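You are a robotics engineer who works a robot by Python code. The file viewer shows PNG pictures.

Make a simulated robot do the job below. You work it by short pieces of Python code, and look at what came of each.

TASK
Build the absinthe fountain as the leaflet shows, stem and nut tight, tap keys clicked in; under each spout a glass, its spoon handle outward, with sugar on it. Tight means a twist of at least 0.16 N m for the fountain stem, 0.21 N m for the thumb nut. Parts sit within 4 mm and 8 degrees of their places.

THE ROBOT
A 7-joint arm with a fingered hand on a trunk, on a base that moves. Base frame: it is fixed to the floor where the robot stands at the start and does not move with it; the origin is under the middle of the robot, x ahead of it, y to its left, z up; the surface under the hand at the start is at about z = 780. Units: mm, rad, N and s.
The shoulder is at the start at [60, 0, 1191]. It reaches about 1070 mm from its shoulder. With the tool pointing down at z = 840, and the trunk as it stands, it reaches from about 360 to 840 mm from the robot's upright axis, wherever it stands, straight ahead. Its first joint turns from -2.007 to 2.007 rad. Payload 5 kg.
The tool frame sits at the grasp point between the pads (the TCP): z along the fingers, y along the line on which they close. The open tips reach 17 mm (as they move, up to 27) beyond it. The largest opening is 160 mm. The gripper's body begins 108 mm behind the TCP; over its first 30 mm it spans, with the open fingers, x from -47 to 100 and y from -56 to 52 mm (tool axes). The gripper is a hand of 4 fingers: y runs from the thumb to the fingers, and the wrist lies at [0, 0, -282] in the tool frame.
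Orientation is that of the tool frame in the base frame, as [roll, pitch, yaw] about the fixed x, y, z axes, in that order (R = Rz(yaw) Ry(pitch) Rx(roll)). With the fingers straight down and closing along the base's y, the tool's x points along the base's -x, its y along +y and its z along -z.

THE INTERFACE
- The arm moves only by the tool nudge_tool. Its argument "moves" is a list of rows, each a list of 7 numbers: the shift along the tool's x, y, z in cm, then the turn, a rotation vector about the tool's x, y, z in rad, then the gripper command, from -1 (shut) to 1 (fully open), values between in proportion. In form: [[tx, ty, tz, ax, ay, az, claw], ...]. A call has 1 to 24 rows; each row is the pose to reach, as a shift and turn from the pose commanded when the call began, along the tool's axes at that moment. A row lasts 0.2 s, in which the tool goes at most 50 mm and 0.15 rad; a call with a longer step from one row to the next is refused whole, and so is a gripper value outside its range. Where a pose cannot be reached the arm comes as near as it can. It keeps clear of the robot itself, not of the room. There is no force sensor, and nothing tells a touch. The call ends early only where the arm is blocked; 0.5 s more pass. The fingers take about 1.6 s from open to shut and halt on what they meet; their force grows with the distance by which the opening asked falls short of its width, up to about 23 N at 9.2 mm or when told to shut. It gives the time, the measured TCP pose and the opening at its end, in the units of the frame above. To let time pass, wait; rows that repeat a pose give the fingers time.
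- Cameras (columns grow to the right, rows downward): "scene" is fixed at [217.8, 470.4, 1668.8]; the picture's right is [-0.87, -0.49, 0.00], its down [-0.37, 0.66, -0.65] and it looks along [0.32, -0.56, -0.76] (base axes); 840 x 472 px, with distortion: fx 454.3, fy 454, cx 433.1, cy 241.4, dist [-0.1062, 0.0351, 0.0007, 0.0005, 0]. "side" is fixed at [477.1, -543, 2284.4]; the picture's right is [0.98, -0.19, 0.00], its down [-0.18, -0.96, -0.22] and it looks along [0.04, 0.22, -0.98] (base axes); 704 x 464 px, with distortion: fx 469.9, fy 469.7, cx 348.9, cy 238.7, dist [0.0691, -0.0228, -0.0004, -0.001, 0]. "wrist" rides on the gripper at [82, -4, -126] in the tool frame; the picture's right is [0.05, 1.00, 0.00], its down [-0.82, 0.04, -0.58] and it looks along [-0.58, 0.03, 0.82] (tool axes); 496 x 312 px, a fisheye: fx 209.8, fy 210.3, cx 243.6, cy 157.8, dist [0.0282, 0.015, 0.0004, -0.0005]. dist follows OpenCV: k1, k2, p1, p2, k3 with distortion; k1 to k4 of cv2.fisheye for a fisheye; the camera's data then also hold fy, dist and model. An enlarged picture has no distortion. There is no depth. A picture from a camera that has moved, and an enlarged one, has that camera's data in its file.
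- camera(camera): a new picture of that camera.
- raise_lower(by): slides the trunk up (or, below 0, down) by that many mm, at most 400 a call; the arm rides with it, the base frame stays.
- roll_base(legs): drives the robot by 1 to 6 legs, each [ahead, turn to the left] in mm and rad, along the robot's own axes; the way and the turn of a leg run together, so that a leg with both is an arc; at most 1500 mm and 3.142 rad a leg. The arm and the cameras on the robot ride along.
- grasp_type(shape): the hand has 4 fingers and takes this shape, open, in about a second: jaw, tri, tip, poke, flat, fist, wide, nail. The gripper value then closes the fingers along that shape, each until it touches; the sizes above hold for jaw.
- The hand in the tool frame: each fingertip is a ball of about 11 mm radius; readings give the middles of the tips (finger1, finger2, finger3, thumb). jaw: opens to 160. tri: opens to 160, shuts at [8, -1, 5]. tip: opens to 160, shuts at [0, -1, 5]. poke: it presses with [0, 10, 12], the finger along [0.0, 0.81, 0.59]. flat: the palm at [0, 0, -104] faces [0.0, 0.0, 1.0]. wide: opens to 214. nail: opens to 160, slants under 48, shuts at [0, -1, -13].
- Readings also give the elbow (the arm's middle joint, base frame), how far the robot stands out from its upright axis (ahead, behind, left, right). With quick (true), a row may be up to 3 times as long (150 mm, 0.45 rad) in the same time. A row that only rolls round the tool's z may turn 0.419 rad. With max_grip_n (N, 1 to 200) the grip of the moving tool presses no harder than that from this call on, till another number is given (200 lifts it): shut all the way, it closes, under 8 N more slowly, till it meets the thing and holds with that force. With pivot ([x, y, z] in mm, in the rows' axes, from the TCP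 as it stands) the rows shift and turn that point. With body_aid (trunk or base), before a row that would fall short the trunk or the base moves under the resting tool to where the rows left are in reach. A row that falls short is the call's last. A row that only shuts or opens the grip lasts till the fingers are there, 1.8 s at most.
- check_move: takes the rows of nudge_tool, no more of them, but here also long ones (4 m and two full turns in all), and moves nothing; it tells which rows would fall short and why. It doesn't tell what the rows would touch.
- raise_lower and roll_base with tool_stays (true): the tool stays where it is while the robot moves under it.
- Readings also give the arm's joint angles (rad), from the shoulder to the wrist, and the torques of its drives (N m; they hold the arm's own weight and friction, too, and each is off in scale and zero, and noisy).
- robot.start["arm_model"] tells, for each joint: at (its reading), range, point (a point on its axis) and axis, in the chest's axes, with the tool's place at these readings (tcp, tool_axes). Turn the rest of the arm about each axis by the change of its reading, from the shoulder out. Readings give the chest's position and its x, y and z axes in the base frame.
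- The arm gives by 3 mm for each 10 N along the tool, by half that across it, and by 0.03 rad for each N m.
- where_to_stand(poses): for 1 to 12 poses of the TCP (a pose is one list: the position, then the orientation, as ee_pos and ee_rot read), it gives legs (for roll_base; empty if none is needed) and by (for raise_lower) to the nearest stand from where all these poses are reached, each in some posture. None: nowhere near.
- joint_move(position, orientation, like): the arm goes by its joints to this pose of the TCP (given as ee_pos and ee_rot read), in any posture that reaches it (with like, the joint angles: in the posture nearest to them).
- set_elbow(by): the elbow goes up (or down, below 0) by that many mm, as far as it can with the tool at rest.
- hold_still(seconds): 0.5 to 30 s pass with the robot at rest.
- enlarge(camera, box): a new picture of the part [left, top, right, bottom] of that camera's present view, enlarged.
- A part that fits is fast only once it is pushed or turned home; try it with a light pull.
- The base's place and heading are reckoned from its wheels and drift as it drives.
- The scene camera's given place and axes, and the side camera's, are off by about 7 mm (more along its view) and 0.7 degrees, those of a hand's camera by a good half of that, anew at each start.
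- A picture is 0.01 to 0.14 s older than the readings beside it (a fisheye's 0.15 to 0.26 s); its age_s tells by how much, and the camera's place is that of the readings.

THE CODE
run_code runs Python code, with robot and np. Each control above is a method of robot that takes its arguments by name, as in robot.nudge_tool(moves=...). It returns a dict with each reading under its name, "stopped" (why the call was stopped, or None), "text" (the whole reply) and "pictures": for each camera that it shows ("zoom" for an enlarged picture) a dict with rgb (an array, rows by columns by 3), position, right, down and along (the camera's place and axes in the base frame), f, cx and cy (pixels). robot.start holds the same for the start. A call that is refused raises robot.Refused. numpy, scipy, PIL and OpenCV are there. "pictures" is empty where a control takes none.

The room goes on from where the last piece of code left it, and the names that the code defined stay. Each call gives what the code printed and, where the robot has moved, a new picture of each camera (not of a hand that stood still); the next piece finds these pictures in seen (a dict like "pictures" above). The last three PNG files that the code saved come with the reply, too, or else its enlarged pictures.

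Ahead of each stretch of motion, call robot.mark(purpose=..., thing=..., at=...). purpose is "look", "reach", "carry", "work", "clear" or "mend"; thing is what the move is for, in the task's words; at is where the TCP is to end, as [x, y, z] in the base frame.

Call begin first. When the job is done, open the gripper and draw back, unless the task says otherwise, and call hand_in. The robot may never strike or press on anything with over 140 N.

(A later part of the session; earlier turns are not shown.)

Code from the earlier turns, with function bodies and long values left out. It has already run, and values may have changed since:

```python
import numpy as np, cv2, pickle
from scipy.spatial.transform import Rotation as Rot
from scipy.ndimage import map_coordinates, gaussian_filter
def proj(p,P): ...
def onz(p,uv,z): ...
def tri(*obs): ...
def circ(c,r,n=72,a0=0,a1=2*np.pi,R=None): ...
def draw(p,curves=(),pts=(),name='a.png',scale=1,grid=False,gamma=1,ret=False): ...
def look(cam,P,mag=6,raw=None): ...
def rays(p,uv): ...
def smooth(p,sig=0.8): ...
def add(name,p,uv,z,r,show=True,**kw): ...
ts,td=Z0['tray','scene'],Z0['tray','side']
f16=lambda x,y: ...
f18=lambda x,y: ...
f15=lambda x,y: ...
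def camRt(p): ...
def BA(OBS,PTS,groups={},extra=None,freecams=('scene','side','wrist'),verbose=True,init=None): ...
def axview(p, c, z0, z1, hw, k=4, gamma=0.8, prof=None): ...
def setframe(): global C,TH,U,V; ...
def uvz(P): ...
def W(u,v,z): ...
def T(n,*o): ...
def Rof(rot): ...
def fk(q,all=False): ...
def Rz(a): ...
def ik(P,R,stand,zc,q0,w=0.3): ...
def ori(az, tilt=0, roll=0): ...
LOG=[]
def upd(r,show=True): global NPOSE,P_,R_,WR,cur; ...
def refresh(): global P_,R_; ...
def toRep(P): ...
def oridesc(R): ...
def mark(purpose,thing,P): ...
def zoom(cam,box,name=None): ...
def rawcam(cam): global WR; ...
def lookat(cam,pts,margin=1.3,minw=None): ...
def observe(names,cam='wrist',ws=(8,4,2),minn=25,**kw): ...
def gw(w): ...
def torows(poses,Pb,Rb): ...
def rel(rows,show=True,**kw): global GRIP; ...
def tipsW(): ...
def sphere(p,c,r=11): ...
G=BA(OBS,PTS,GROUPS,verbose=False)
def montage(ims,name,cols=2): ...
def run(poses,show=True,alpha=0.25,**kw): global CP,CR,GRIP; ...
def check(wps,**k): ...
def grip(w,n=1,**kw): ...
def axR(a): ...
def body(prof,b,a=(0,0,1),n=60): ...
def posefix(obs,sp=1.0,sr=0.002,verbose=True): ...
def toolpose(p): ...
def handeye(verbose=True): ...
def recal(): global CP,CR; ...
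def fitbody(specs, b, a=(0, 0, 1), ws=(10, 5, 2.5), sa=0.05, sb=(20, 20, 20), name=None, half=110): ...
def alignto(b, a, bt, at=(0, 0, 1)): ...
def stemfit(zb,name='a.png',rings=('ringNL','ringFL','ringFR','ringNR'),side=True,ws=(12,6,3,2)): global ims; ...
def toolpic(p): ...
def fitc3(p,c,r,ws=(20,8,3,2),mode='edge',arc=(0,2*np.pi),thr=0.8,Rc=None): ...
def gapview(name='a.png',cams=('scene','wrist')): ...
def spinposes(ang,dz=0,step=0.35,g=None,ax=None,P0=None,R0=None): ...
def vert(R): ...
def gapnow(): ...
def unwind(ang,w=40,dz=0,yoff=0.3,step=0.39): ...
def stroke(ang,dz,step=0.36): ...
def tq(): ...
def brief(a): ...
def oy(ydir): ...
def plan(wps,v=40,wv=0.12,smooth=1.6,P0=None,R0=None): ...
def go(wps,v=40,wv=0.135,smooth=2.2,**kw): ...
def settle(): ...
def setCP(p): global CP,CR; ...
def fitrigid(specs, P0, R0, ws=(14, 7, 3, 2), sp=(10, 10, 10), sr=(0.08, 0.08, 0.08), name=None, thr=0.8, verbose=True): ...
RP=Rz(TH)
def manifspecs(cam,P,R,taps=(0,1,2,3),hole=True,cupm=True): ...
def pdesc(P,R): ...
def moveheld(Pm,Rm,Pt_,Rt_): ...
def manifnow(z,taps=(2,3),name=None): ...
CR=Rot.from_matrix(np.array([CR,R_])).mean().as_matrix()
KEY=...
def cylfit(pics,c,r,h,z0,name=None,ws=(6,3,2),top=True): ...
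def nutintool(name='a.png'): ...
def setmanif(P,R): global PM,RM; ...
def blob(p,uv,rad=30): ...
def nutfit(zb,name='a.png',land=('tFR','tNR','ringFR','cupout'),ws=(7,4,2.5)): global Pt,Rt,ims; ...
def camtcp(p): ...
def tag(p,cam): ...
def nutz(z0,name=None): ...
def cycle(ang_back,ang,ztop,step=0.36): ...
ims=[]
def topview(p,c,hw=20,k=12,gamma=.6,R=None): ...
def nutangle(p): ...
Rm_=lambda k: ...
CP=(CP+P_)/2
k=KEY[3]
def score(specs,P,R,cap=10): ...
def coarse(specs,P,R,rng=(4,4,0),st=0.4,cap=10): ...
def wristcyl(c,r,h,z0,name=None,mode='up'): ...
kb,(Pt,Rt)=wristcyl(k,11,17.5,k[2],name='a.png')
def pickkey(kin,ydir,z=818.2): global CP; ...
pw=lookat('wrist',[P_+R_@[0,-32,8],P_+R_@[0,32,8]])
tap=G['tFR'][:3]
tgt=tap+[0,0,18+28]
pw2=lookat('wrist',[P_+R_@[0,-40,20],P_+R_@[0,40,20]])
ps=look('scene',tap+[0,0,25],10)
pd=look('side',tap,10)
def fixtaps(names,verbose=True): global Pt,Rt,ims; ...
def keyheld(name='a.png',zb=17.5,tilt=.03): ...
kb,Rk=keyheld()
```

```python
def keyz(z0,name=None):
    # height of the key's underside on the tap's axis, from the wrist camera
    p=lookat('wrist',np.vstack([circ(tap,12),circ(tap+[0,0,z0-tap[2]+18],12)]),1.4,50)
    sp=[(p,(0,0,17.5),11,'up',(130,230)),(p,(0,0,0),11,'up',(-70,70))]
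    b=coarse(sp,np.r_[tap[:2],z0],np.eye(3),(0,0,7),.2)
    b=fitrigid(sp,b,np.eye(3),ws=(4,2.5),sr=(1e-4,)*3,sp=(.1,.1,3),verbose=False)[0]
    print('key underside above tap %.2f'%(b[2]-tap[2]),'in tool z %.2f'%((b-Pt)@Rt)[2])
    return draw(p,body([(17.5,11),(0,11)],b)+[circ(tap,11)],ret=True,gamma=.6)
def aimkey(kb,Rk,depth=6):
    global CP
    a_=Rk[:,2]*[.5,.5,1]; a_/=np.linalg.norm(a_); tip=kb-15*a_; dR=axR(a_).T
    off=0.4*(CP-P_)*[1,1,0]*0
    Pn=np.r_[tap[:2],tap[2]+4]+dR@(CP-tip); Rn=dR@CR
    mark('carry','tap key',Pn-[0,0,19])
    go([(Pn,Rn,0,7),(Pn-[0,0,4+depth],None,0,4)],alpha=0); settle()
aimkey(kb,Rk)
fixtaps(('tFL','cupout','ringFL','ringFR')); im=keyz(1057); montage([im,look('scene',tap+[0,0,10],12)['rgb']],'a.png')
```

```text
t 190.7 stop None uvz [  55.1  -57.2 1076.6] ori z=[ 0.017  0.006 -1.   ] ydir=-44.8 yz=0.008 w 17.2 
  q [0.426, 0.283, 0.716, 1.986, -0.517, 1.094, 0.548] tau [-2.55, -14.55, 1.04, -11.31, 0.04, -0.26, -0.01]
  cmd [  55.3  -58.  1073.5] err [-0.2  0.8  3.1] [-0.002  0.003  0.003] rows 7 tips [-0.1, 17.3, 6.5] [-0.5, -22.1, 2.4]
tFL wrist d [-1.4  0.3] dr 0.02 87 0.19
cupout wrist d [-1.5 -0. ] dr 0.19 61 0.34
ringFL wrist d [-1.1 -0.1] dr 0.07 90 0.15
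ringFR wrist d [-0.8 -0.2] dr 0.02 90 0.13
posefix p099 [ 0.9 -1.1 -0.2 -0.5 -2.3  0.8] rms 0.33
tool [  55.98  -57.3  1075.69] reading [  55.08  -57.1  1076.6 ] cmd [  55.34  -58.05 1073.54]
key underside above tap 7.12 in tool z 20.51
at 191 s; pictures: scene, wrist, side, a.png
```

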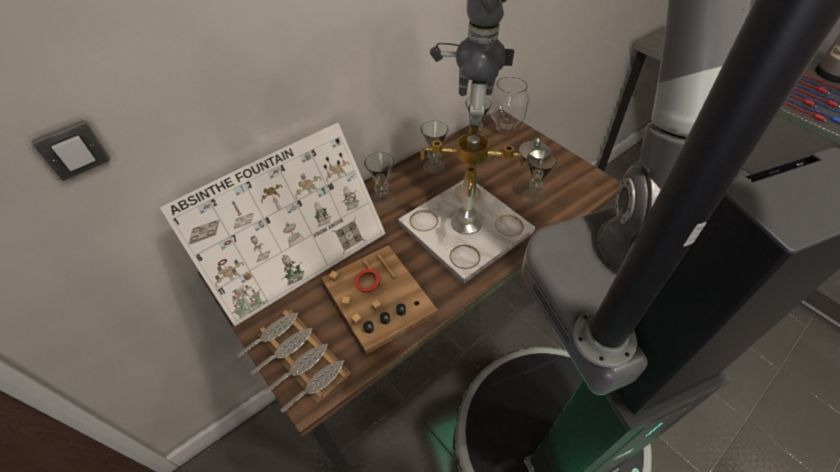

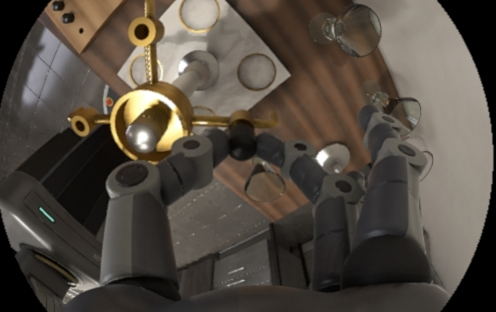

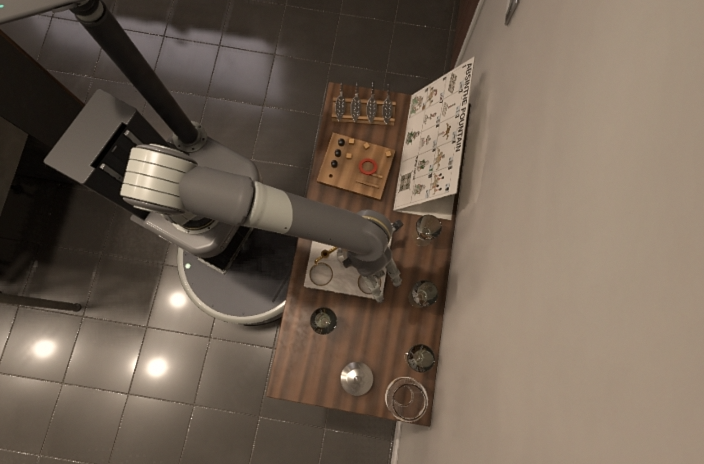

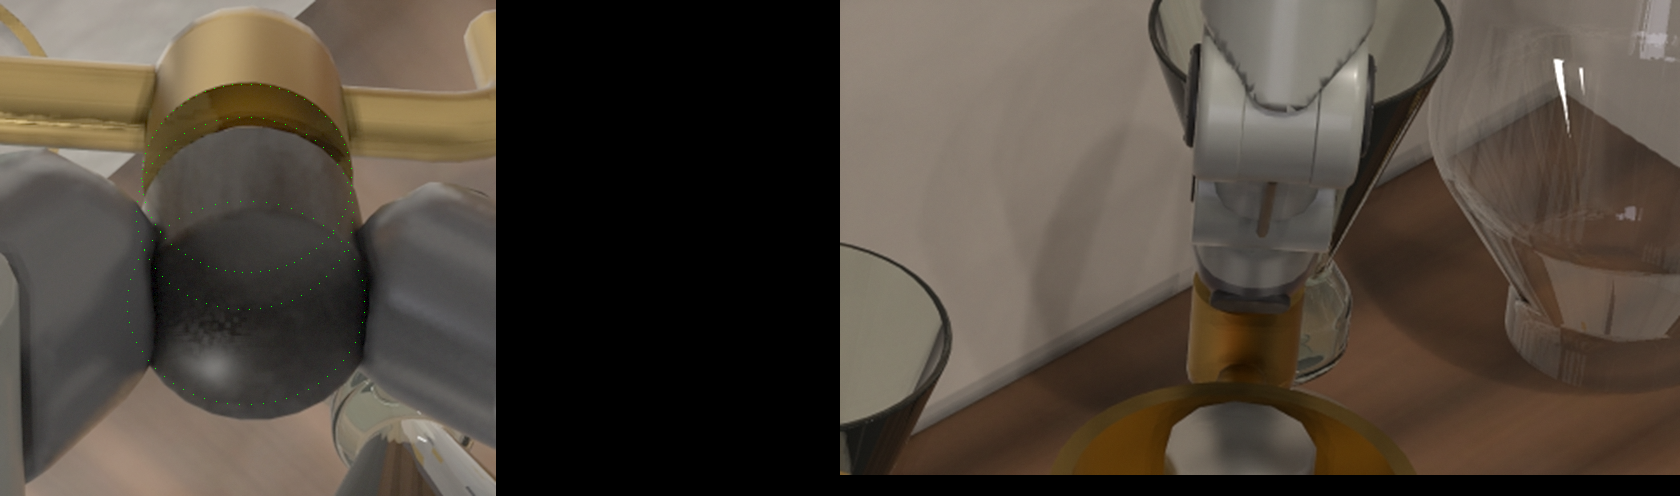

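```python
def keyz(z0,rng=5):
    p=lookat('wrist',np.vstack([circ(tap,12),circ(tap+[0,0,z0-tap[2]+18],12)]),1.4,50)
    sp=[(p,(0,0,17.5),11,'edge',(130,230)),(p,(0,0,0),11,'edge',(-60,60))]
    b=coarse(sp[:1],np.r_[tap[:2],z0],np.eye(3),(0,0,rng),.2)
    b=fitrigid(sp,b,np.eye(3),ws=(4,2.5),sr=(1e-4,)*3,sp=(.2,.2,3),verbose=False)[0]
    print('key underside above tap %.2f'%(b[2]-tap[2]),'in tool z %.2f'%((b-Pt)@Rt)[2],'tau',cur['joint torques'])
    return draw(p,body([(17.5,11),(0,11)],b)+[circ(tap,11)],ret=True,gamma=.6)
im0=keyz(1058)
mark('work','tap key',CP-[0,0,13])
go([(CP-[0,0,13],None,0,3.5)],alpha=0); settle()
fixtaps(('tFL','cupout','ringFL','ringFR')); im=keyz(1050); montage([im0,im],'a.png')
```

```text
key underside above tap 10.13 in tool z 17.52 tau [-2.26, -13.78, 1.02, -11.02, 0.15, -0.11, -0.05]
t 192.6 stop None uvz [  57.   -57.2 1065.2] ori z=[ 0.017  0.006 -1.   ] ydir=-44.9 yz=0.008 w 17.5 
  q [0.414, 0.304, 0.705, 1.995, -0.527, 1.065, 0.574] tau [-2.24, -12.12, 0.7, -11.22, -0.27, -0.95, -0.07]
  cmd [  55.3  -58.  1060.5] err [1.6 0.8 4.7] [-0.002  0.003  0.001] rows 6 tips [-0.1, 17.3, 6.5] [0.2, -20.1, 3.7]
tFL wrist d [-1.3 -0.4] dr -0.01 89 0.19
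cupout wrist d [-1.2 -0.5] dr 0.12 55 0.38
ringFL wrist d [-1.5 -0.2] dr -0.03 90 0.15
ringFR wrist d [-1.3 -0.2] dr -0.02 90 0.14
posefix p101 [ 0.2 -0.8 -0.9  0.4 -0.1  1.6] rms 0.26
tool [  56.07  -57.33 1064.39] reading [  56.95  -57.22 1065.2 ] cmd [  55.34  -58.05 1060.54]
key underside above tap -0.45 in tool z 16.80 tau [-2.64, -12.66, 0.23, -10.75, -0.17, -0.9, 0.03]
at 193 s; pictures: scene, wrist, side, a.png
```

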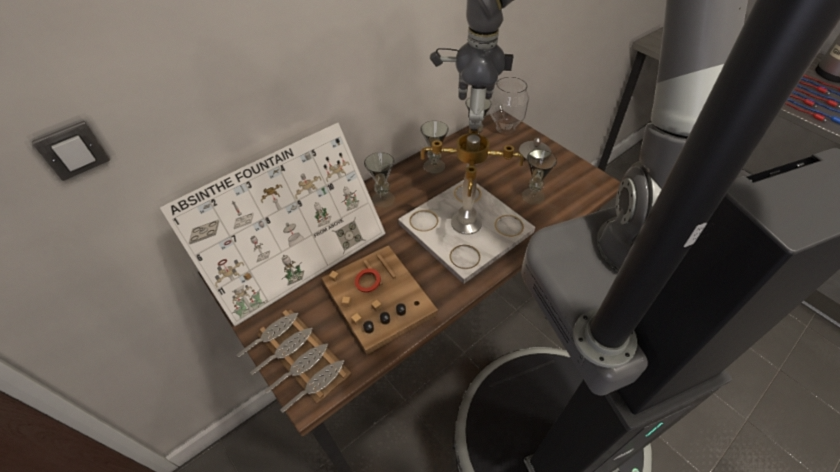

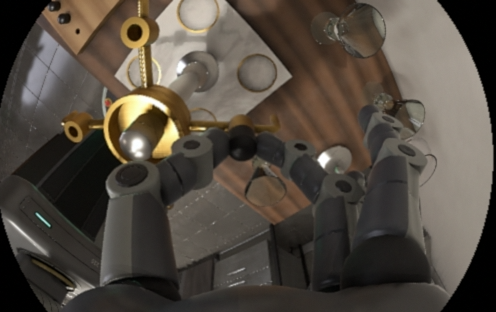

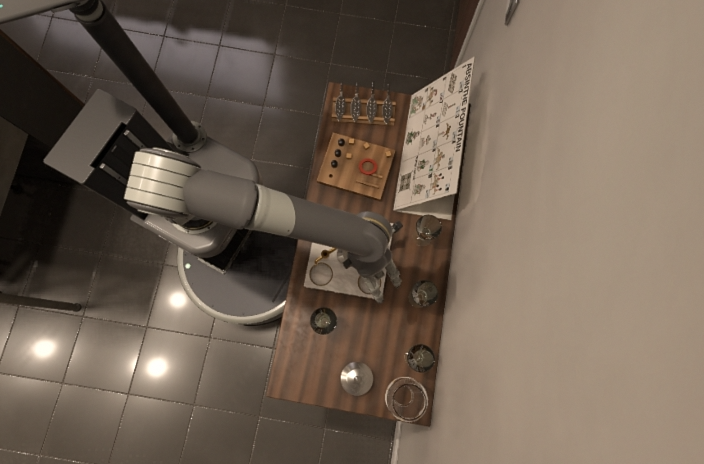

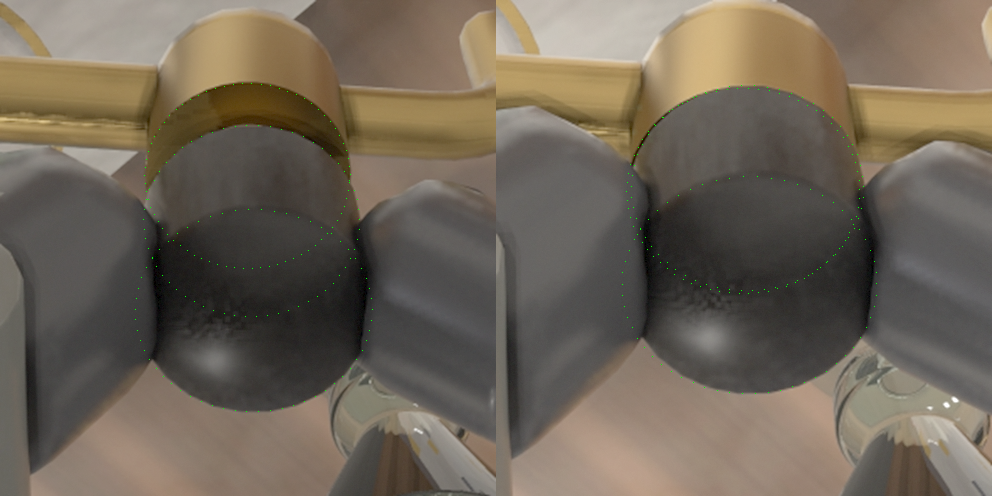

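```python
z0=CP.copy()
run([(z0-[0,0,1.5],CR,-1),(z0-[0,0,3],CR,-1)],alpha=0)
run([(z0+[0.3,0.3,1.5],CR,-1),(z0+[0.5,0.5,4.5],CR,-1),(z0+[0.5,0.5,6.0],CR,-1)],alpha=0); settle()
fixtaps(('tFL','cupout','ringFL','ringFR')); im=keyz(1049); montage([im],'a.png')
```

```text
t 193.7 stop None uvz [  55.6  -58.1 1062.7] ori z=[ 0.019  0.006 -1.   ] ydir=-44.8 yz=0.010 w 17.8 
  q [0.414, 0.304, 0.705, 1.998, -0.525, 1.058, 0.574] tau [-1.22, -9.18, -0.82, -7.14, -0.45, -0.96, -0.02]
  cmd [  55.3  -58.  1057.5] err [ 0.2 -0.   5.2] [-0.002  0.     0.003] rows 2 tips [-0.1, 17.3, 6.5] [0.2, -20.1, 3.7]
t 194.6 stop None uvz [  55.2  -55.7 1065.2] ori z=[ 0.017  0.006 -1.   ] ydir=-44.8 yz=0.008 w 17.6 
  q [0.412, 0.298, 0.705, 1.997, -0.522, 1.066, 0.571] tau [-3.55, -17.36, 1.89, -14.11, 0.11, -0.44, -0.07]
  cmd [  55.6  -57.4 1066.5] err [-0.5  1.7 -1.3] [-0.002  0.003  0.003] rows 3 tips [-0.1, 17.3, 6.5] [-0.3, -20.9, 3.2]
tFL wrist d [-2.3  1.1] dr 0.08 89 0.19
cupout wrist d [-2.8  0.4] dr 0.45 54 0.3
ringFL wrist d [-1.8  0.4] dr 0.13 90 0.15
ringFR wrist d [-1.9 -0. ] dr 0.11 90 0.15
posefix p104 [ 1.7 -1.9  0.3 -0.1 -2.6  0.4] rms 0.51
tool [  56.3   -57.35 1064.83] reading [  55.31  -55.51 1065.3 ] cmd [  55.63  -57.4  1066.54]
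key underside above tap -0.77 in tool z 17.56 tau [-2.16, -17.23, 1.6, -14.98, 0.21, -0.65, -0.1]
at 195 s; pictures: scene, wrist, side, a.png
```

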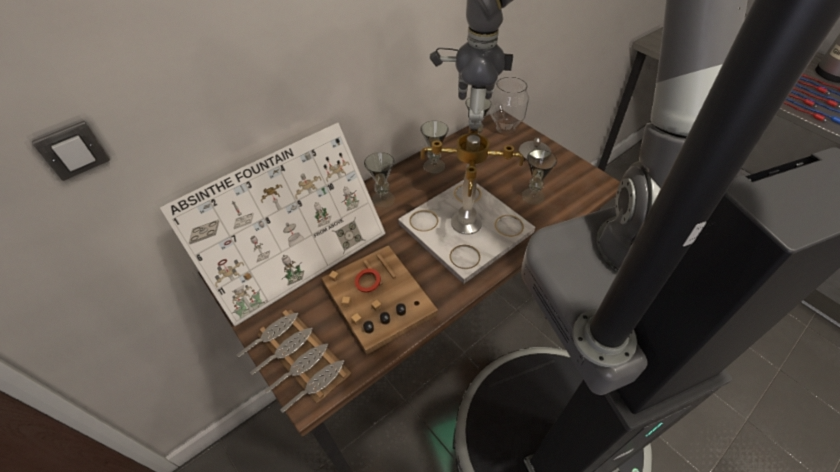

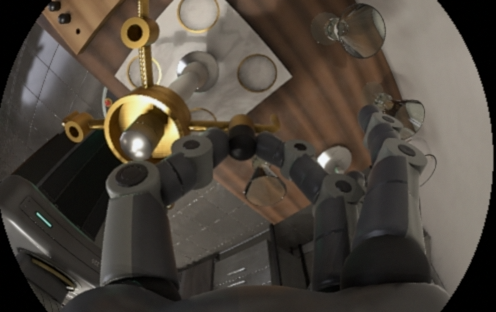

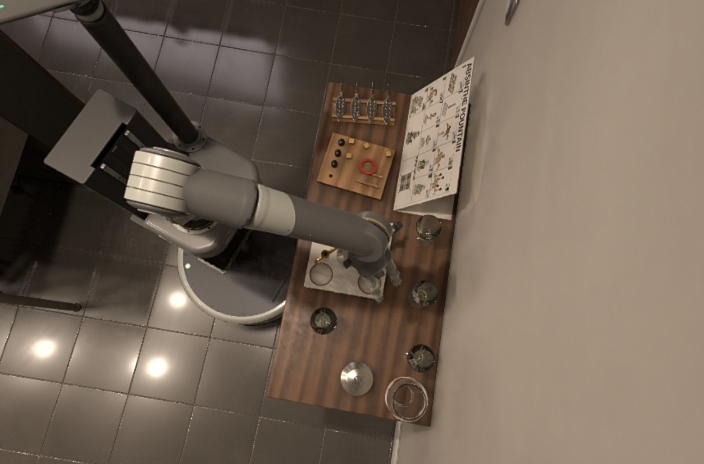

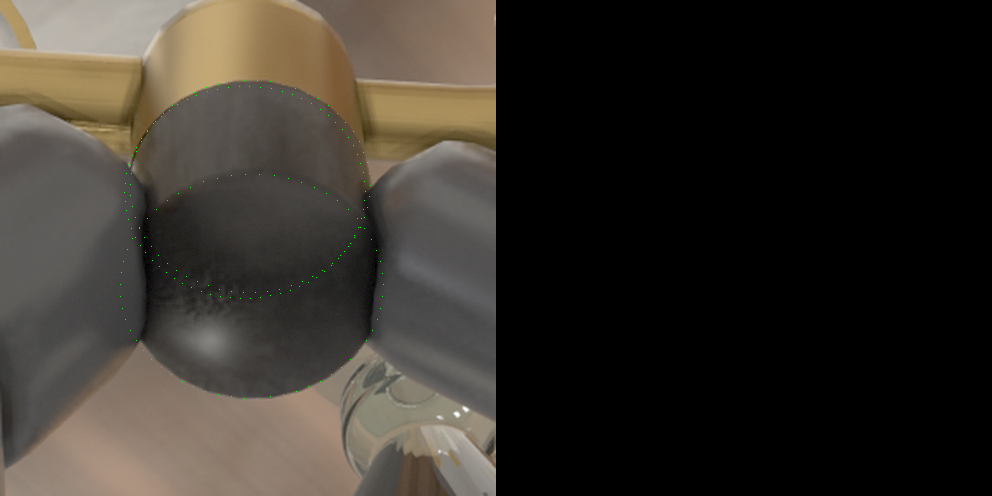

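```python
def release_up(thing,w=33):
    global CP
    mark('clear',thing,CP+[0,0,30])
    run([(CP-[0,0,1.5],CR,gw(w))],alpha=0,show=False)
    CP=0.5*(CP+P_)
def fetchkey(k,ydir,tapname,ydir2,via):
    global tap,kb,Rk,pw
    hov=np.array([k[0],k[1],850.]); mark('reach','tap key',hov)
    go([(CP+[0,0,32],None,34,18)]+via+[(hov+[0,0,55],oy(ydir),34),(hov,None,34,22)]); settle()
    kb,(Pt_,Rt_)=wristcyl(k,11,17.5,k[2],name='b.png'); kin=(kb-Pt_)@Rt_; print('key in tool',kin)
    if np.hypot(*kin[:2])>6: print('too far'); return
    pickkey(kin,ydir)
    tap=G[tapname][:3]; tgt=tap+[0,0,18+26]
    mark('carry','tap key',tgt)
    go([(CP+[0,0,28],None,0,10),(CP+[0,0,140]-10*V,None,0),(np.r_[(tap+(150-uvz(tap)[1])*V-15*U)[:2],1125],oy(ydir2),0),(tgt+[0,0,30]+20*V,None,0,35),(tgt,None,0,14)]); settle()
release_up('tap key')
fetchkey(KEY[2],135,'tFL',135,[(W(0,120,1125),oy(30),34),(W(-80,250,1020),oy(100),34)])
fixtaps(('tFL','tNL','cupout','ringNL','ringNR','tNR')); kb,Rk=keyheld(); print('tap',uvz(tap))
```

```text
t 202.8 stop None uvz [-101.4  292.7  848.4] ori z=[-0.002  0.    -1.   ] ydir=135.0 yz=0.002 w 33.7 
  q [-0.374, 0.813, 0.815, 2.194, -1.292, 0.738, -0.874] tau [-1.76, -18.56, 4.51, -5.94, -0.22, -0.23, -0.2]
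  cmd [-101.2  292.7  850. ] err [-0.2 -0.  -1.6] [0.    0.002 0.   ] rows 30 tips [-0.5, 26.7, 6.3] [-0.8, -30.2, 4.4]
  inliers wr:42/48 wr:37/42
key in tool [ 0.697 -1.48  48.982]
t 204.8 stop None uvz [-99.5 292.4 821.7] ori z=[ 0.     0.001 -1.   ] ydir=135.0 yz=0.001 w 32.2 
  q [-0.424, 0.866, 0.745, 2.176, -1.356, 0.691, -0.803] tau [-2.12, -18.71, 3.43, -3.94, -0.02, -0.11, -0.03]
  cmd [-101.3  292.2  818.8] err [1.8 0.2 3. ] [ 0.001 -0.     0.   ] rows 6 tips [-0.2, 26.2, 6.6] [-0.5, -29.0, 3.9]
t 206.3 stop None uvz [-99.4 292.1 820. ] ori z=[-0.002  0.    -1.   ] ydir=135.0 yz=0.002 w 17.4 
  q [-0.424, 0.867, 0.745, 2.176, -1.358, 0.689, -0.803] tau [-1.67, -18.66, 4.89, -4.22, 0.01, -0.2, -0.12]
  cmd [-101.3  292.2  818.8] err [ 1.9 -0.1  1.2] [0.    0.002 0.   ] rows 1 tips [0.2, 18.2, 6.2] [-1.0, -20.2, 3.0]
t 210.9 stop None uvz [  55.5   53.9 1091.6] ori z=[-0.002  0.    -1.   ] ydir=135.0 yz=0.002 w 16.1 
  q [0.592, 0.527, 1.297, 1.953, -0.937, 1.304, -2.114] tau [-2.21, -13.44, 4.84, -10.94, -0.13, -0.01, -0.01]
  cmd [  57.6   53.9 1092. ] err [-2.1 -0.1 -0.4] [0.    0.002 0.   ] rows 20 tips [0.2, 18.2, 6.2] [0.4, -21.2, 4.2]
tFL wrist d [-0.4 -0.1] dr 0.07 60 0.24
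tNL wrist d [-0.9 -0.4] dr 0.07 90 0.15
cupout wrist d [-0.6 -0.6] dr 0.16 64 0.24
ringNL wrist d [-0.8 -1.4] dr 0.41 53 0.37
ringNR not in view
tNR not in view
posefix p111 [-0.1  0.1  1.  -0.6 -0.2  4. ] rms 0.42
tool [  57.02   54.79 1091.48] reading [  55.46   53.89 1091.7 ] cmd [  57.05   53.93 1091.87]
  inliers wr:44/48 wr:33/36
key base uvz [  55.57   52.58 1073.65] lean [-0.027 -0.013] yaw -135.21 in tool [ 2.56 -0.57 17.83] [ 0.03   0.011 -0.999]
tap [  57.583   53.948 1047.958]
at 211 s; pictures: scene, wrist, side, b.png, a.png
```

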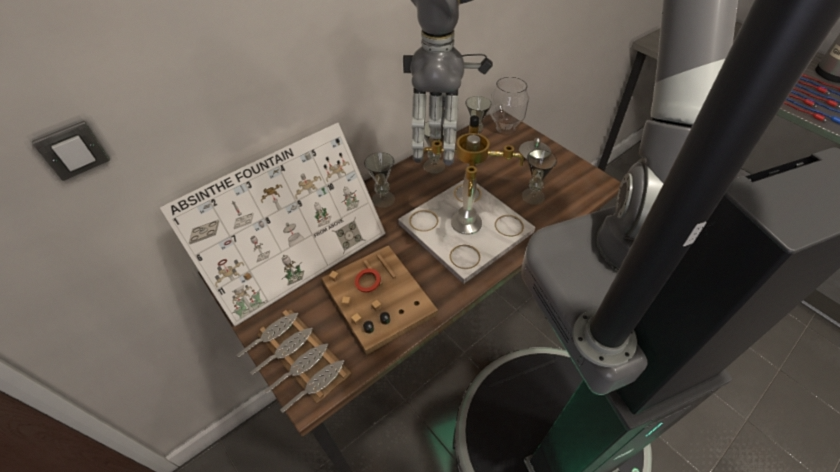

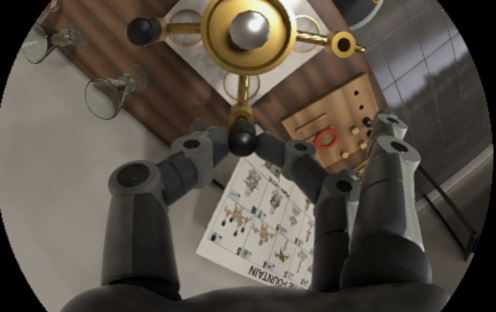

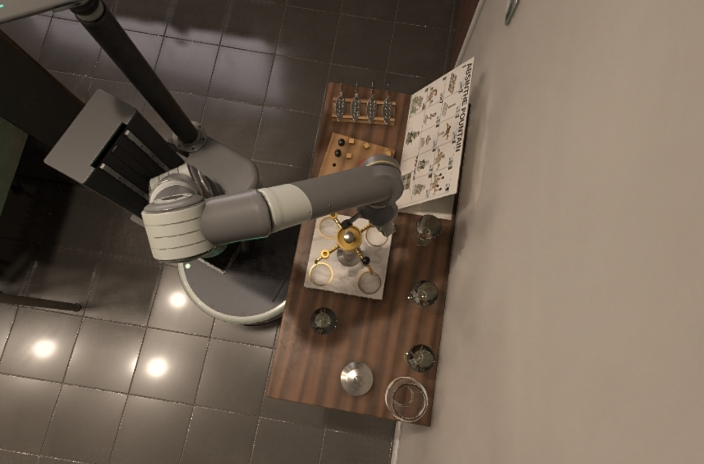

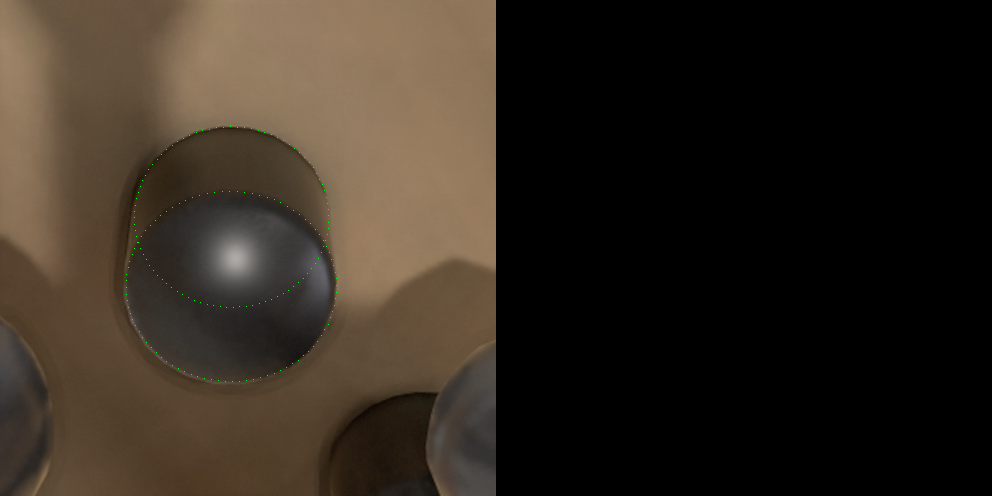

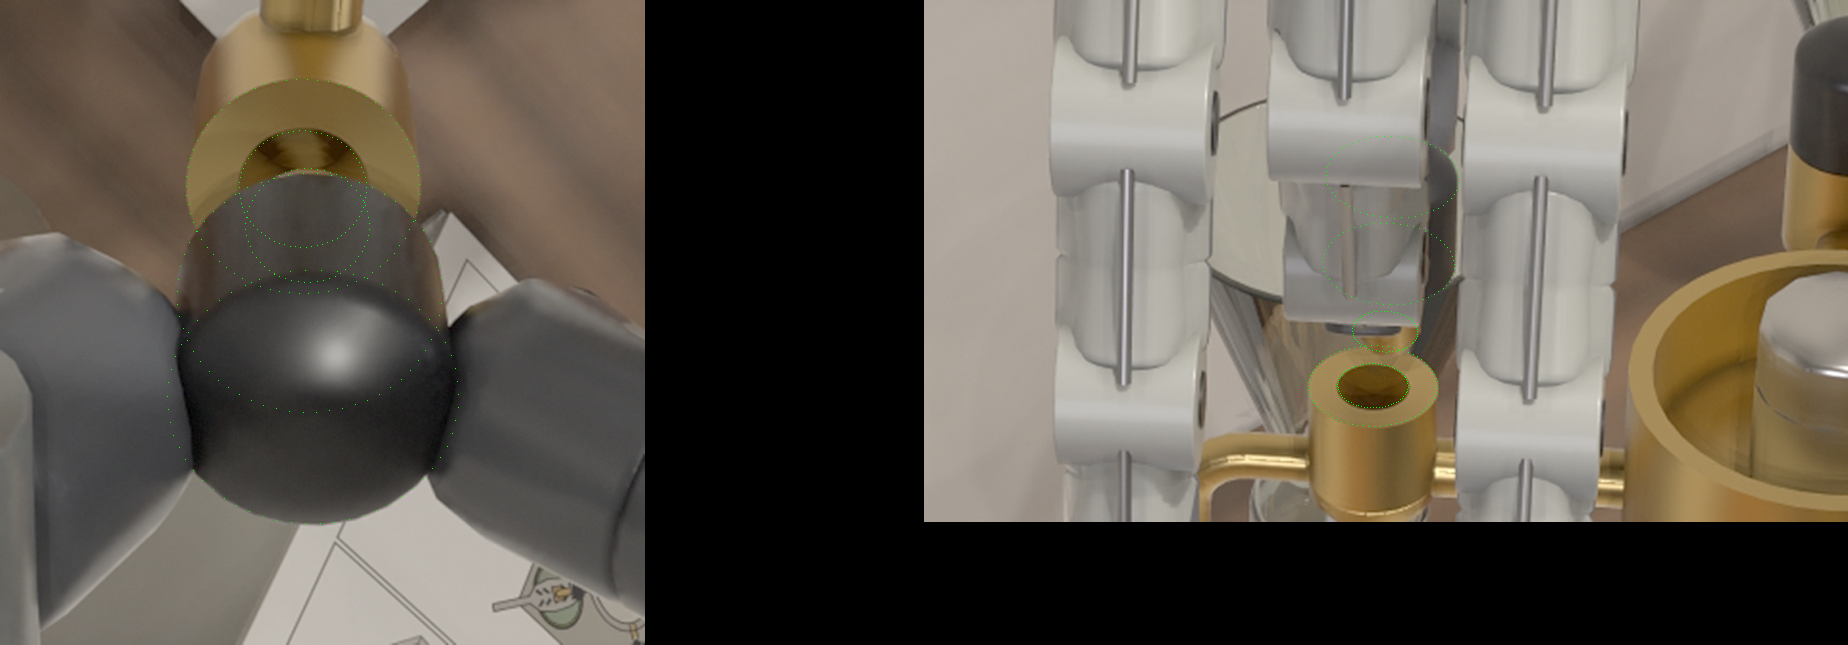

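```python
def keyh(z0,land):
    global Pt,Rt
    import io,contextlib
    with contextlib.redirect_stdout(io.StringIO()): fixtaps(land)
    p=lookat('wrist',np.vstack([circ(tap,12),circ(tap+[0,0,z0+18],12)]),1.4,50)
    sp=[(p,(0,0,17.5),11,'edge',(130,230)),(p,(0,0,0),11,'edge',(-60,60))]
    b=coarse(sp[:1],tap+[0,0,z0],np.eye(3),(0,0,5),.2)
    b=fitrigid(sp,b,np.eye(3),ws=(4,2.5),sr=(1e-4,)*3,sp=(.2,.2,3),verbose=False)[0]; h=b[2]-tap[2]
    print(' key height %.2f'%h,'in tool z %.2f'%((b-Pt)@Rt)[2],'tool',uvz(Pt).round(1),'cmd',uvz(CP).round(1),'tau',cur['joint torques'])
    KI.append(draw(p,body([(17.5,11),(0,11)],b)+[circ(tap,11)],ret=True,gamma=.6)); return h
def insertkey(land):
    global KI
    KI=[]; tau0=np.mean([l['joint torques'] for l in LOG[-2:]],0); print('free',tau0)
    aimkey(kb,Rk,depth=7); h=keyh(8.5,land)
    if h>12: print('not in the hole'); montage(KI,'a.png',3); return False
    mark('work','tap key',CP-[0,0,h+5])
    # neutral command for a flush key
    zn=CP-[0,0,h]+[0,0,np.clip(Pt[2]-CP[2]-0.5,0,3)*0.6]
    go([(zn-[0,0,5.5],None,0,3.5)],alpha=0,show=False); settle(); h=keyh(1,land)
    if h>1.2: print('not home'); montage(KI,'a.png',3); return False
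    run([(zn-[0,0,3],CR,-1),(zn+[0,0,1],CR,-1),(zn+[0,0,2.7],CR,-1)],alpha=0,show=False); settle(); h=keyh(1,land)
    montage(KI,'a.png',3); return h<1
ok=insertkey(('tNL','cupout','ringNL','gA')); print(ok)
```

```text
free [ -1.96  -13.395   4.64  -11.115  -0.12   -0.045  -0.02 ]
t 213.0 stop None uvz [  60.2   56.1 1076.7] ori z=[-0.008 -0.007 -1.   ] ydir=135.1 yz=0.001 w 15.8 
  q [0.545, 0.555, 1.253, 1.953, -0.963, 1.286, -2.084] tau [-1.17, -13.54, 4.36, -10.24, -0.34, -0.25, 0.01]
  cmd [  59.3   55.4 1074.1] err [0.9 0.7 2.6] [-0.001 -0.006  0.001] rows 6 tips [0.2, 18.2, 6.2] [-0.3, -20.2, 4.3]
 key height 10.65 in tool z 17.02 tool [  60.2   56.7 1075.6] cmd [  59.3   55.4 1074.1] tau [-1.55, -13.62, 4.31, -10.89, -0.35, -0.09, -0.15]
 key height 0.87 in tool z 15.00 tool [  60.1   56.5 1063.8] cmd [  59.3   55.4 1058.6] tau [-1.4, -11.37, 2.66, -7.41, -0.2, -0.41, -0.09]
 key height 0.47 in tool z 16.56 tool [  60.1   56.4 1064.9] cmd [  59.3   55.4 1066.8] tau [-1.07, -15.66, 5.47, -14.0, -0.69, -0.46, -0.08]
True
at 217 s; pictures: scene, wrist, side, a.png
```

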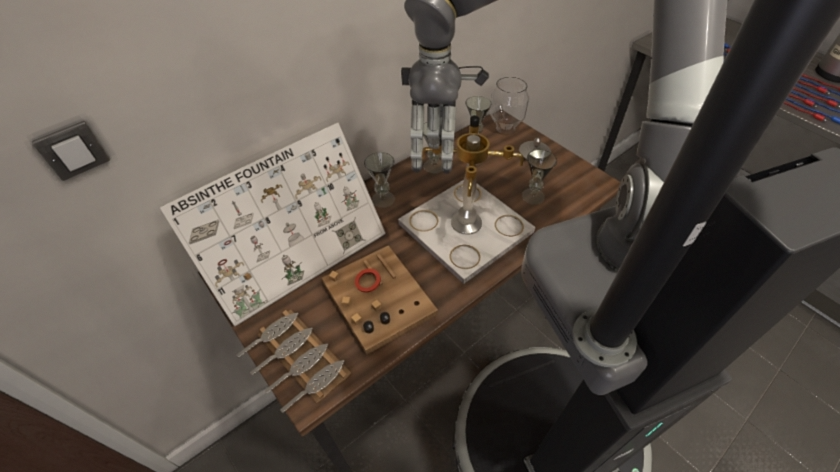

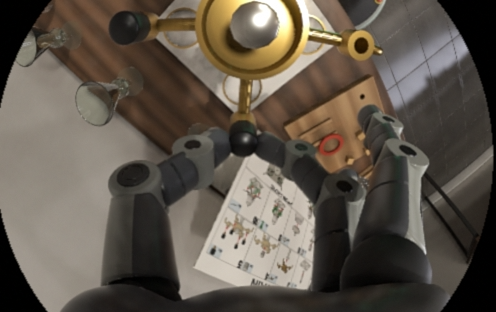

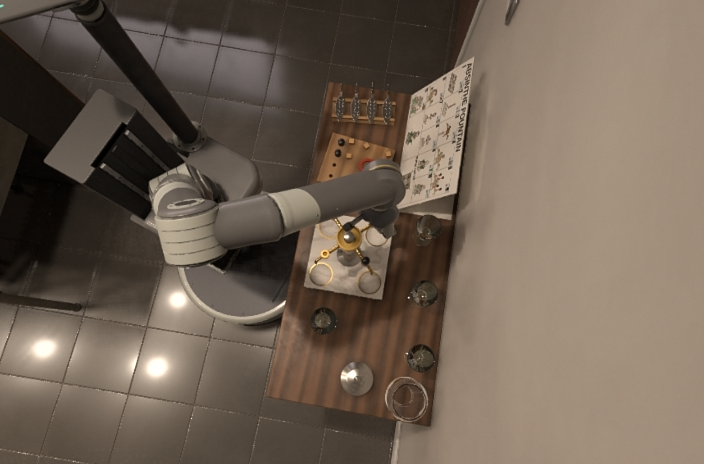

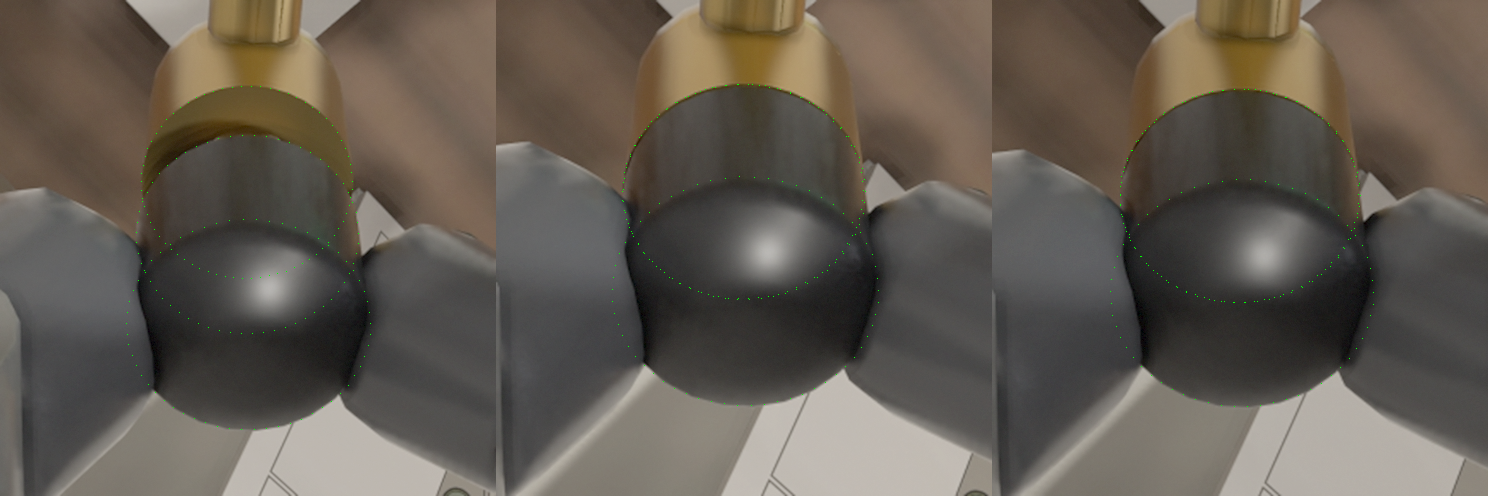

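```python
cubes=[([(283,112),(337,137),(299,182),(247,157)],[(953,324),(1002,318),(1013,365),(962,372)]),
([(383,360),(448,364),(435,419),(369,414)],[(755,226),(786,265),(745,291),(715,253)]),
([(704,386),(746,429),(695,466),(651,423)],[(541,340),(591,343),(586,391),(536,387)]),
([(514,517),(555,563),(502,601),(461,555)],[(570,183),(619,185),(613,232),(563,229)])]
SUG=[]
for a,b in cubes:
    c,e=tri((ts,f16(*np.mean(a,0))),(td,f18(*np.mean(b,0))))
    out=[]
    for p,f,pts in ((ts,f16,a),(td,f18,b)):
        Q=np.array([uvz(onz(p,f(*x),c[2])) for x in pts])[:,:2]; d=Q-Q.mean(0)
        ang=np.angle(np.sum((d[:,0]+1j*d[:,1])**4))/4+np.pi/4; out.append((np.degrees(ang)%90,np.linalg.norm(d,axis=1).mean()*np.sqrt(2)))
    print(uvz(c).round(1),e,np.round(out,1)); SUG.append((c,np.mean([o[0] for o in out])))
g0=tri((ts,f16(617,200)),(td,f18(766,482)))[0]; print('gasket',uvz(g0))
Rg=RP@Rot.from_rotvec([-0.12,0,0]).as_matrix()
RED=(-1,0.5,0.5); REDI=(1,-0.5,-0.5)
sp=[(ts,(0,0,0),30,RED,(90,270)),(ts,(0,0,0),20.5,REDI,(-70,70)),(td,(0,0,0),30,RED,(80,280)),(td,(0,0,0),20.5,REDI,(-80,80))]
GP,GR=fitrigid(sp,g0,Rg,ws=(8,5,3),sr=(.2,.2,1e-4),name='a.png'); print(pdesc(GP,GR))
for n,a,b in (('rail1 near',(750,232),(672,536)),('rail1 far',(590,17),(918,590)),('rail2 near',(873,165),(640,630)),('rail2 far',(0,0),(886,698))):
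    print(n,uvz(onz(td,f18(*b),806.5)).round(1))
```

```text
[ 70.7 356.2 817.1] [0.01, 0.01] [[21.5 15.5]
 [18.7 16. ]]
[ -5.6 372.9 816.3] [0.03, 0.03] [[44.7 15.2]
 [45.2 15.8]]
[-57.6 327.6 816.6] [0.21, 0.21] [[ 1.9 15.5]
 [ 4.8 15.8]]
[-58.1 381.3 816.6] [0.33, 0.33] [[ 1.3 15.3]
 [ 4.4 15.7]]
gasket [ 11.072 302.766 809.973]
  inliers sc:30/48 sc:47/48 si:26/48 si:48/48
uvz [ 11.41 303.01 810.31] lean [-0.001  0.172] yaw 0.00
rail1 near [-15.1 281.5 806.5]
rail1 far [ 63.4 276.8 806.5]
rail2 near [-19.8 249.3 806.5]
rail2 far [ 59.1 240.2 806.5]
at 217 s; pictures: a.png
```

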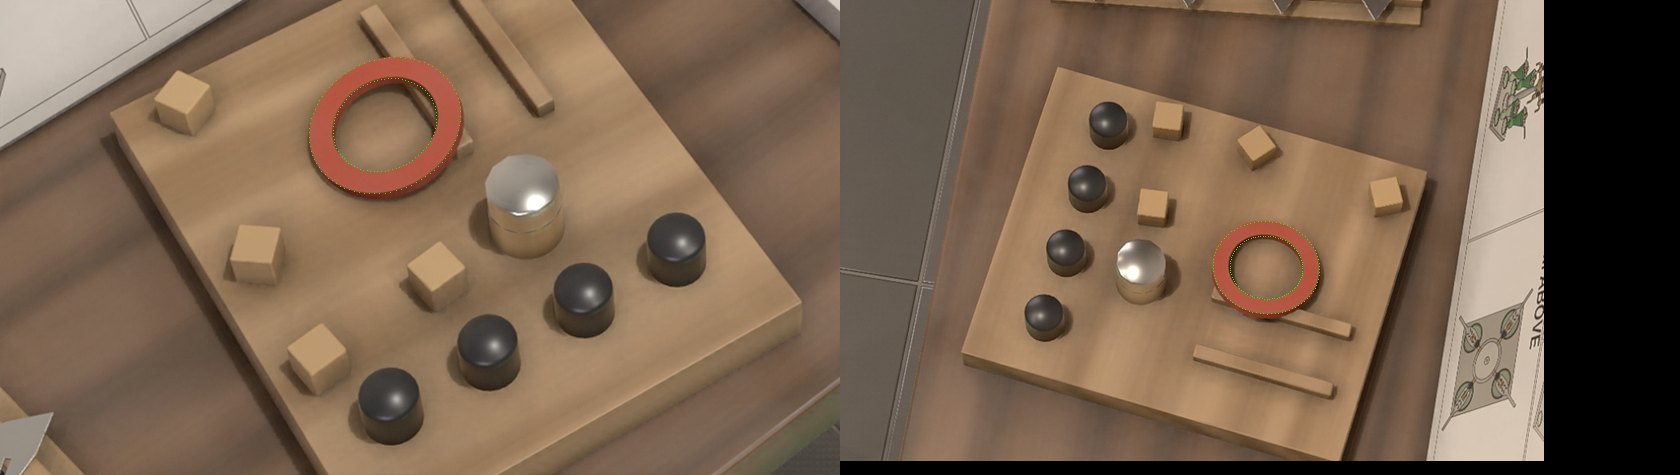

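```python
release_up('tap key')
fetchkey(KEY[1],128,'tNL',135,[(W(20,130,1115),None,34),(W(-80,290,1020),oy(128),34)])
fixtaps(('tNL','tNR','cupout','ringNL','ringNR')); kb,Rk=keyheld(); print('tap',uvz(tap))
```

```text
t 221.3 stop None uvz [-95.6 332.4 849.6] ori z=[ 0.003 -0.001 -1.   ] ydir=128.3 yz=-0.003 w 34.7 
  q [-0.475, 0.831, 0.785, 2.1, -1.225, 0.766, -0.789] tau [-1.74, -20.61, 5.25, -6.16, -0.17, -0.13, -0.11]
  cmd [-96.1 332.6 850. ] err [ 0.5 -0.3 -0.4] [-0.001 -0.003  0.005] rows 17 tips [0.3, 26.6, 6.1] [-0.3, -29.5, 3.5]
  inliers wr:47/48 wr:37/45
key in tool [ 1.162 -0.109 49.444]
t 223.5 stop None uvz [-97.4 332.1 819.3] ori z=[ 0.004 -0.002 -1.   ] ydir=128.2 yz=-0.005 w 32.5 
  q [-0.517, 0.89, 0.733, 2.087, -1.297, 0.724, -0.712] tau [-0.88, -20.05, 3.66, -5.27, -0.32, -0.26, -0.17]
  cmd [-96.9 332.7 818.2] err [-0.5 -0.6  1.1] [-0.002 -0.004  0.003] rows 6 tips [-0.4, 26.5, 6.0] [-0.3, -29.5, 3.5]
t 224.2 stop None uvz [-95.4 331.4 820.8] ori z=[ 0.005 -0.005 -1.   ] ydir=128.2 yz=-0.007 w 18.6 
  q [-0.518, 0.887, 0.733, 2.087, -1.297, 0.728, -0.71] tau [-2.88, -18.23, 4.96, -4.68, 0.12, -0.61, -0.05]
  cmd [-96.9 332.7 818.2] err [ 1.5 -1.3  2.6] [-0.005 -0.005  0.003] rows 1 tips [-0.6, 18.3, 6.4] [-0.5, -23.8, 4.7]
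t 228.4 stop None uvz [ -51.9   57.  1092.1] ori z=[ 0.003  0.002 -1.   ] ydir=134.8 yz=-0.001 w 17.3 
  q [1.026, 0.564, 1.787, 2.264, -0.988, 1.295, -1.939] tau [-1.51, -6.6, 4.57, -11.58, -0.16, -0.03, -0.01]
  cmd [ -53.4   56.4 1091.9] err [1.5 0.6 0.2] [ 0.002 -0.003 -0.003] rows 19 tips [0.3, 17.2, 6.4] [0.1, -21.9, 4.3]
tNL wrist d [-0.4 -1. ] dr 0.03 55 0.28
tNR wrist d [-0.5 -1.4] dr 0.03 86 0.2
cupout wrist d [-0.3 -1.4] dr 0.15 73 0.2
ringNL wrist d [-0.4 -1.4] dr 0.01 90 0.12
ringNR wrist d [-0.5 -1.3] dr 0.08 80 0.13
posefix p124 [0.6 0.7 1.1 0.3 0.8 0.1] rms 0.35
tool [ -52.29   57.22 1092.16] reading [ -51.88   57.   1092.2 ] cmd [ -53.01   56.58 1091.91]
  inliers wr:46/47 wr:25/35
key base uvz [ -51.51   56.22 1073.98] lean [-0.008 -0.004] yaw -135.23 in tool [ 0.21 -1.25 18.18] [ 0.005  0.002 -1.   ]
tap [ -53.389   56.439 1047.85 ]
at 229 s; pictures: scene, wrist, side, b.png, a.png
```

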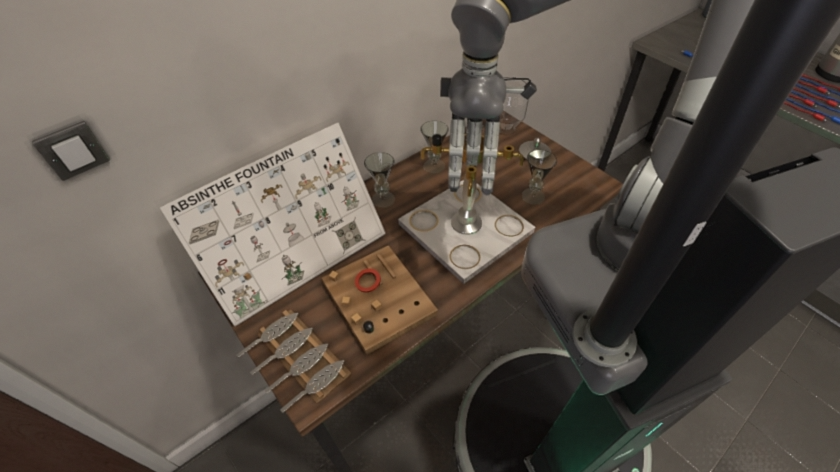

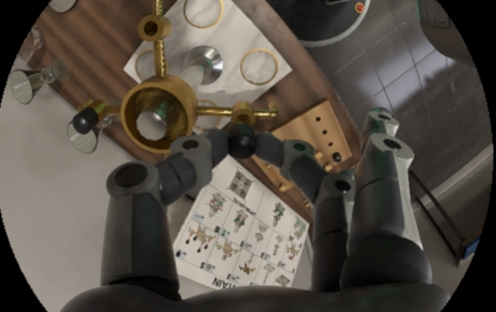

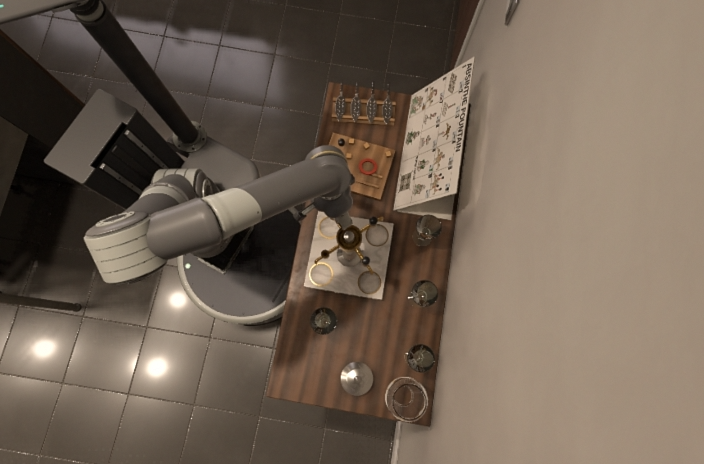

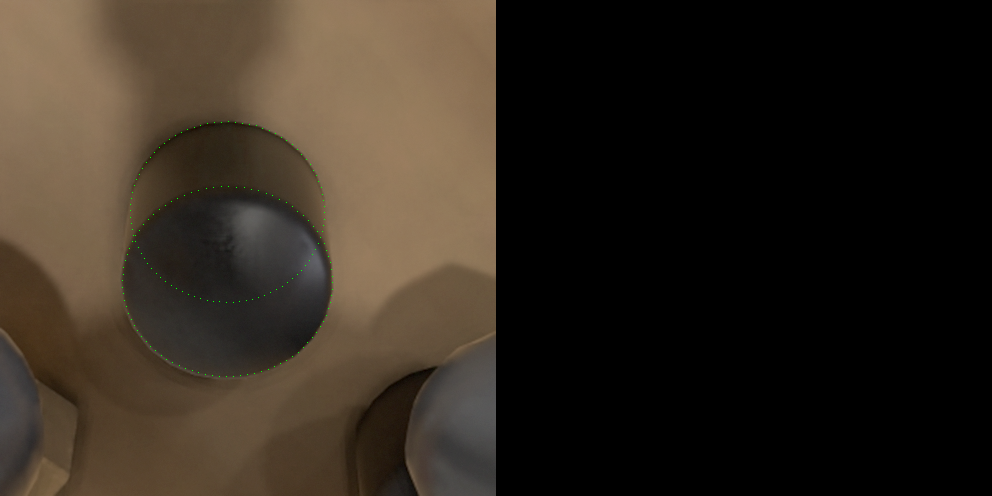

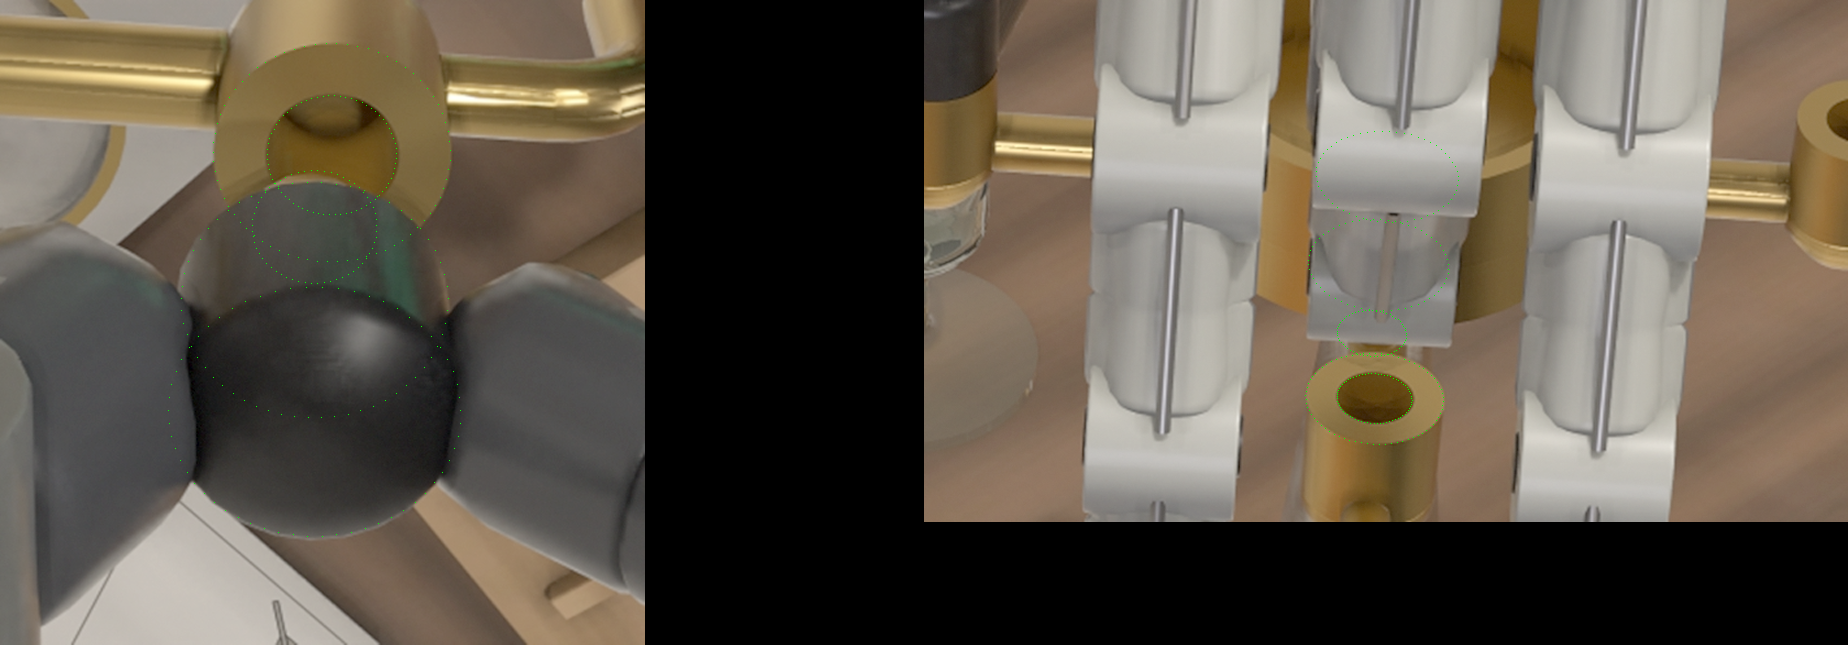

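```python
ok=insertkey(('tNR','cupout','ringNL','ringNR')); print(ok)
```

```text
free [ -1.37   -6.745   4.32  -11.355  -0.125  -0.065  -0.055]
t 230.5 stop None uvz [ -54.8   56.4 1079.2] ori z=[-0.001 -0.006 -1.   ] ydir=134.8 yz=-0.004 w 17.7 
  q [0.991, 0.559, 1.745, 2.281, -0.995, 1.262, -1.911] tau [-2.09, -5.72, 2.04, -5.07, 0.27, 0.09, -0.03]
  cmd [ -54.8   56.8 1073.8] err [ 0.1 -0.4  5.4] [-0.004 -0.002 -0.002] rows 7 tips [0.3, 17.2, 6.4] [-0.1, -21.0, 3.1]
 key height 13.53 in tool z 18.14 tool [ -54.5   57.  1079.5] cmd [ -54.8   56.8 1073.8] tau [-2.49, -5.85, 2.01, -5.8, 0.37, 0.06, -0.05]
not in the hole
False
at 231 s; pictures: scene, wrist, side, a.png
```

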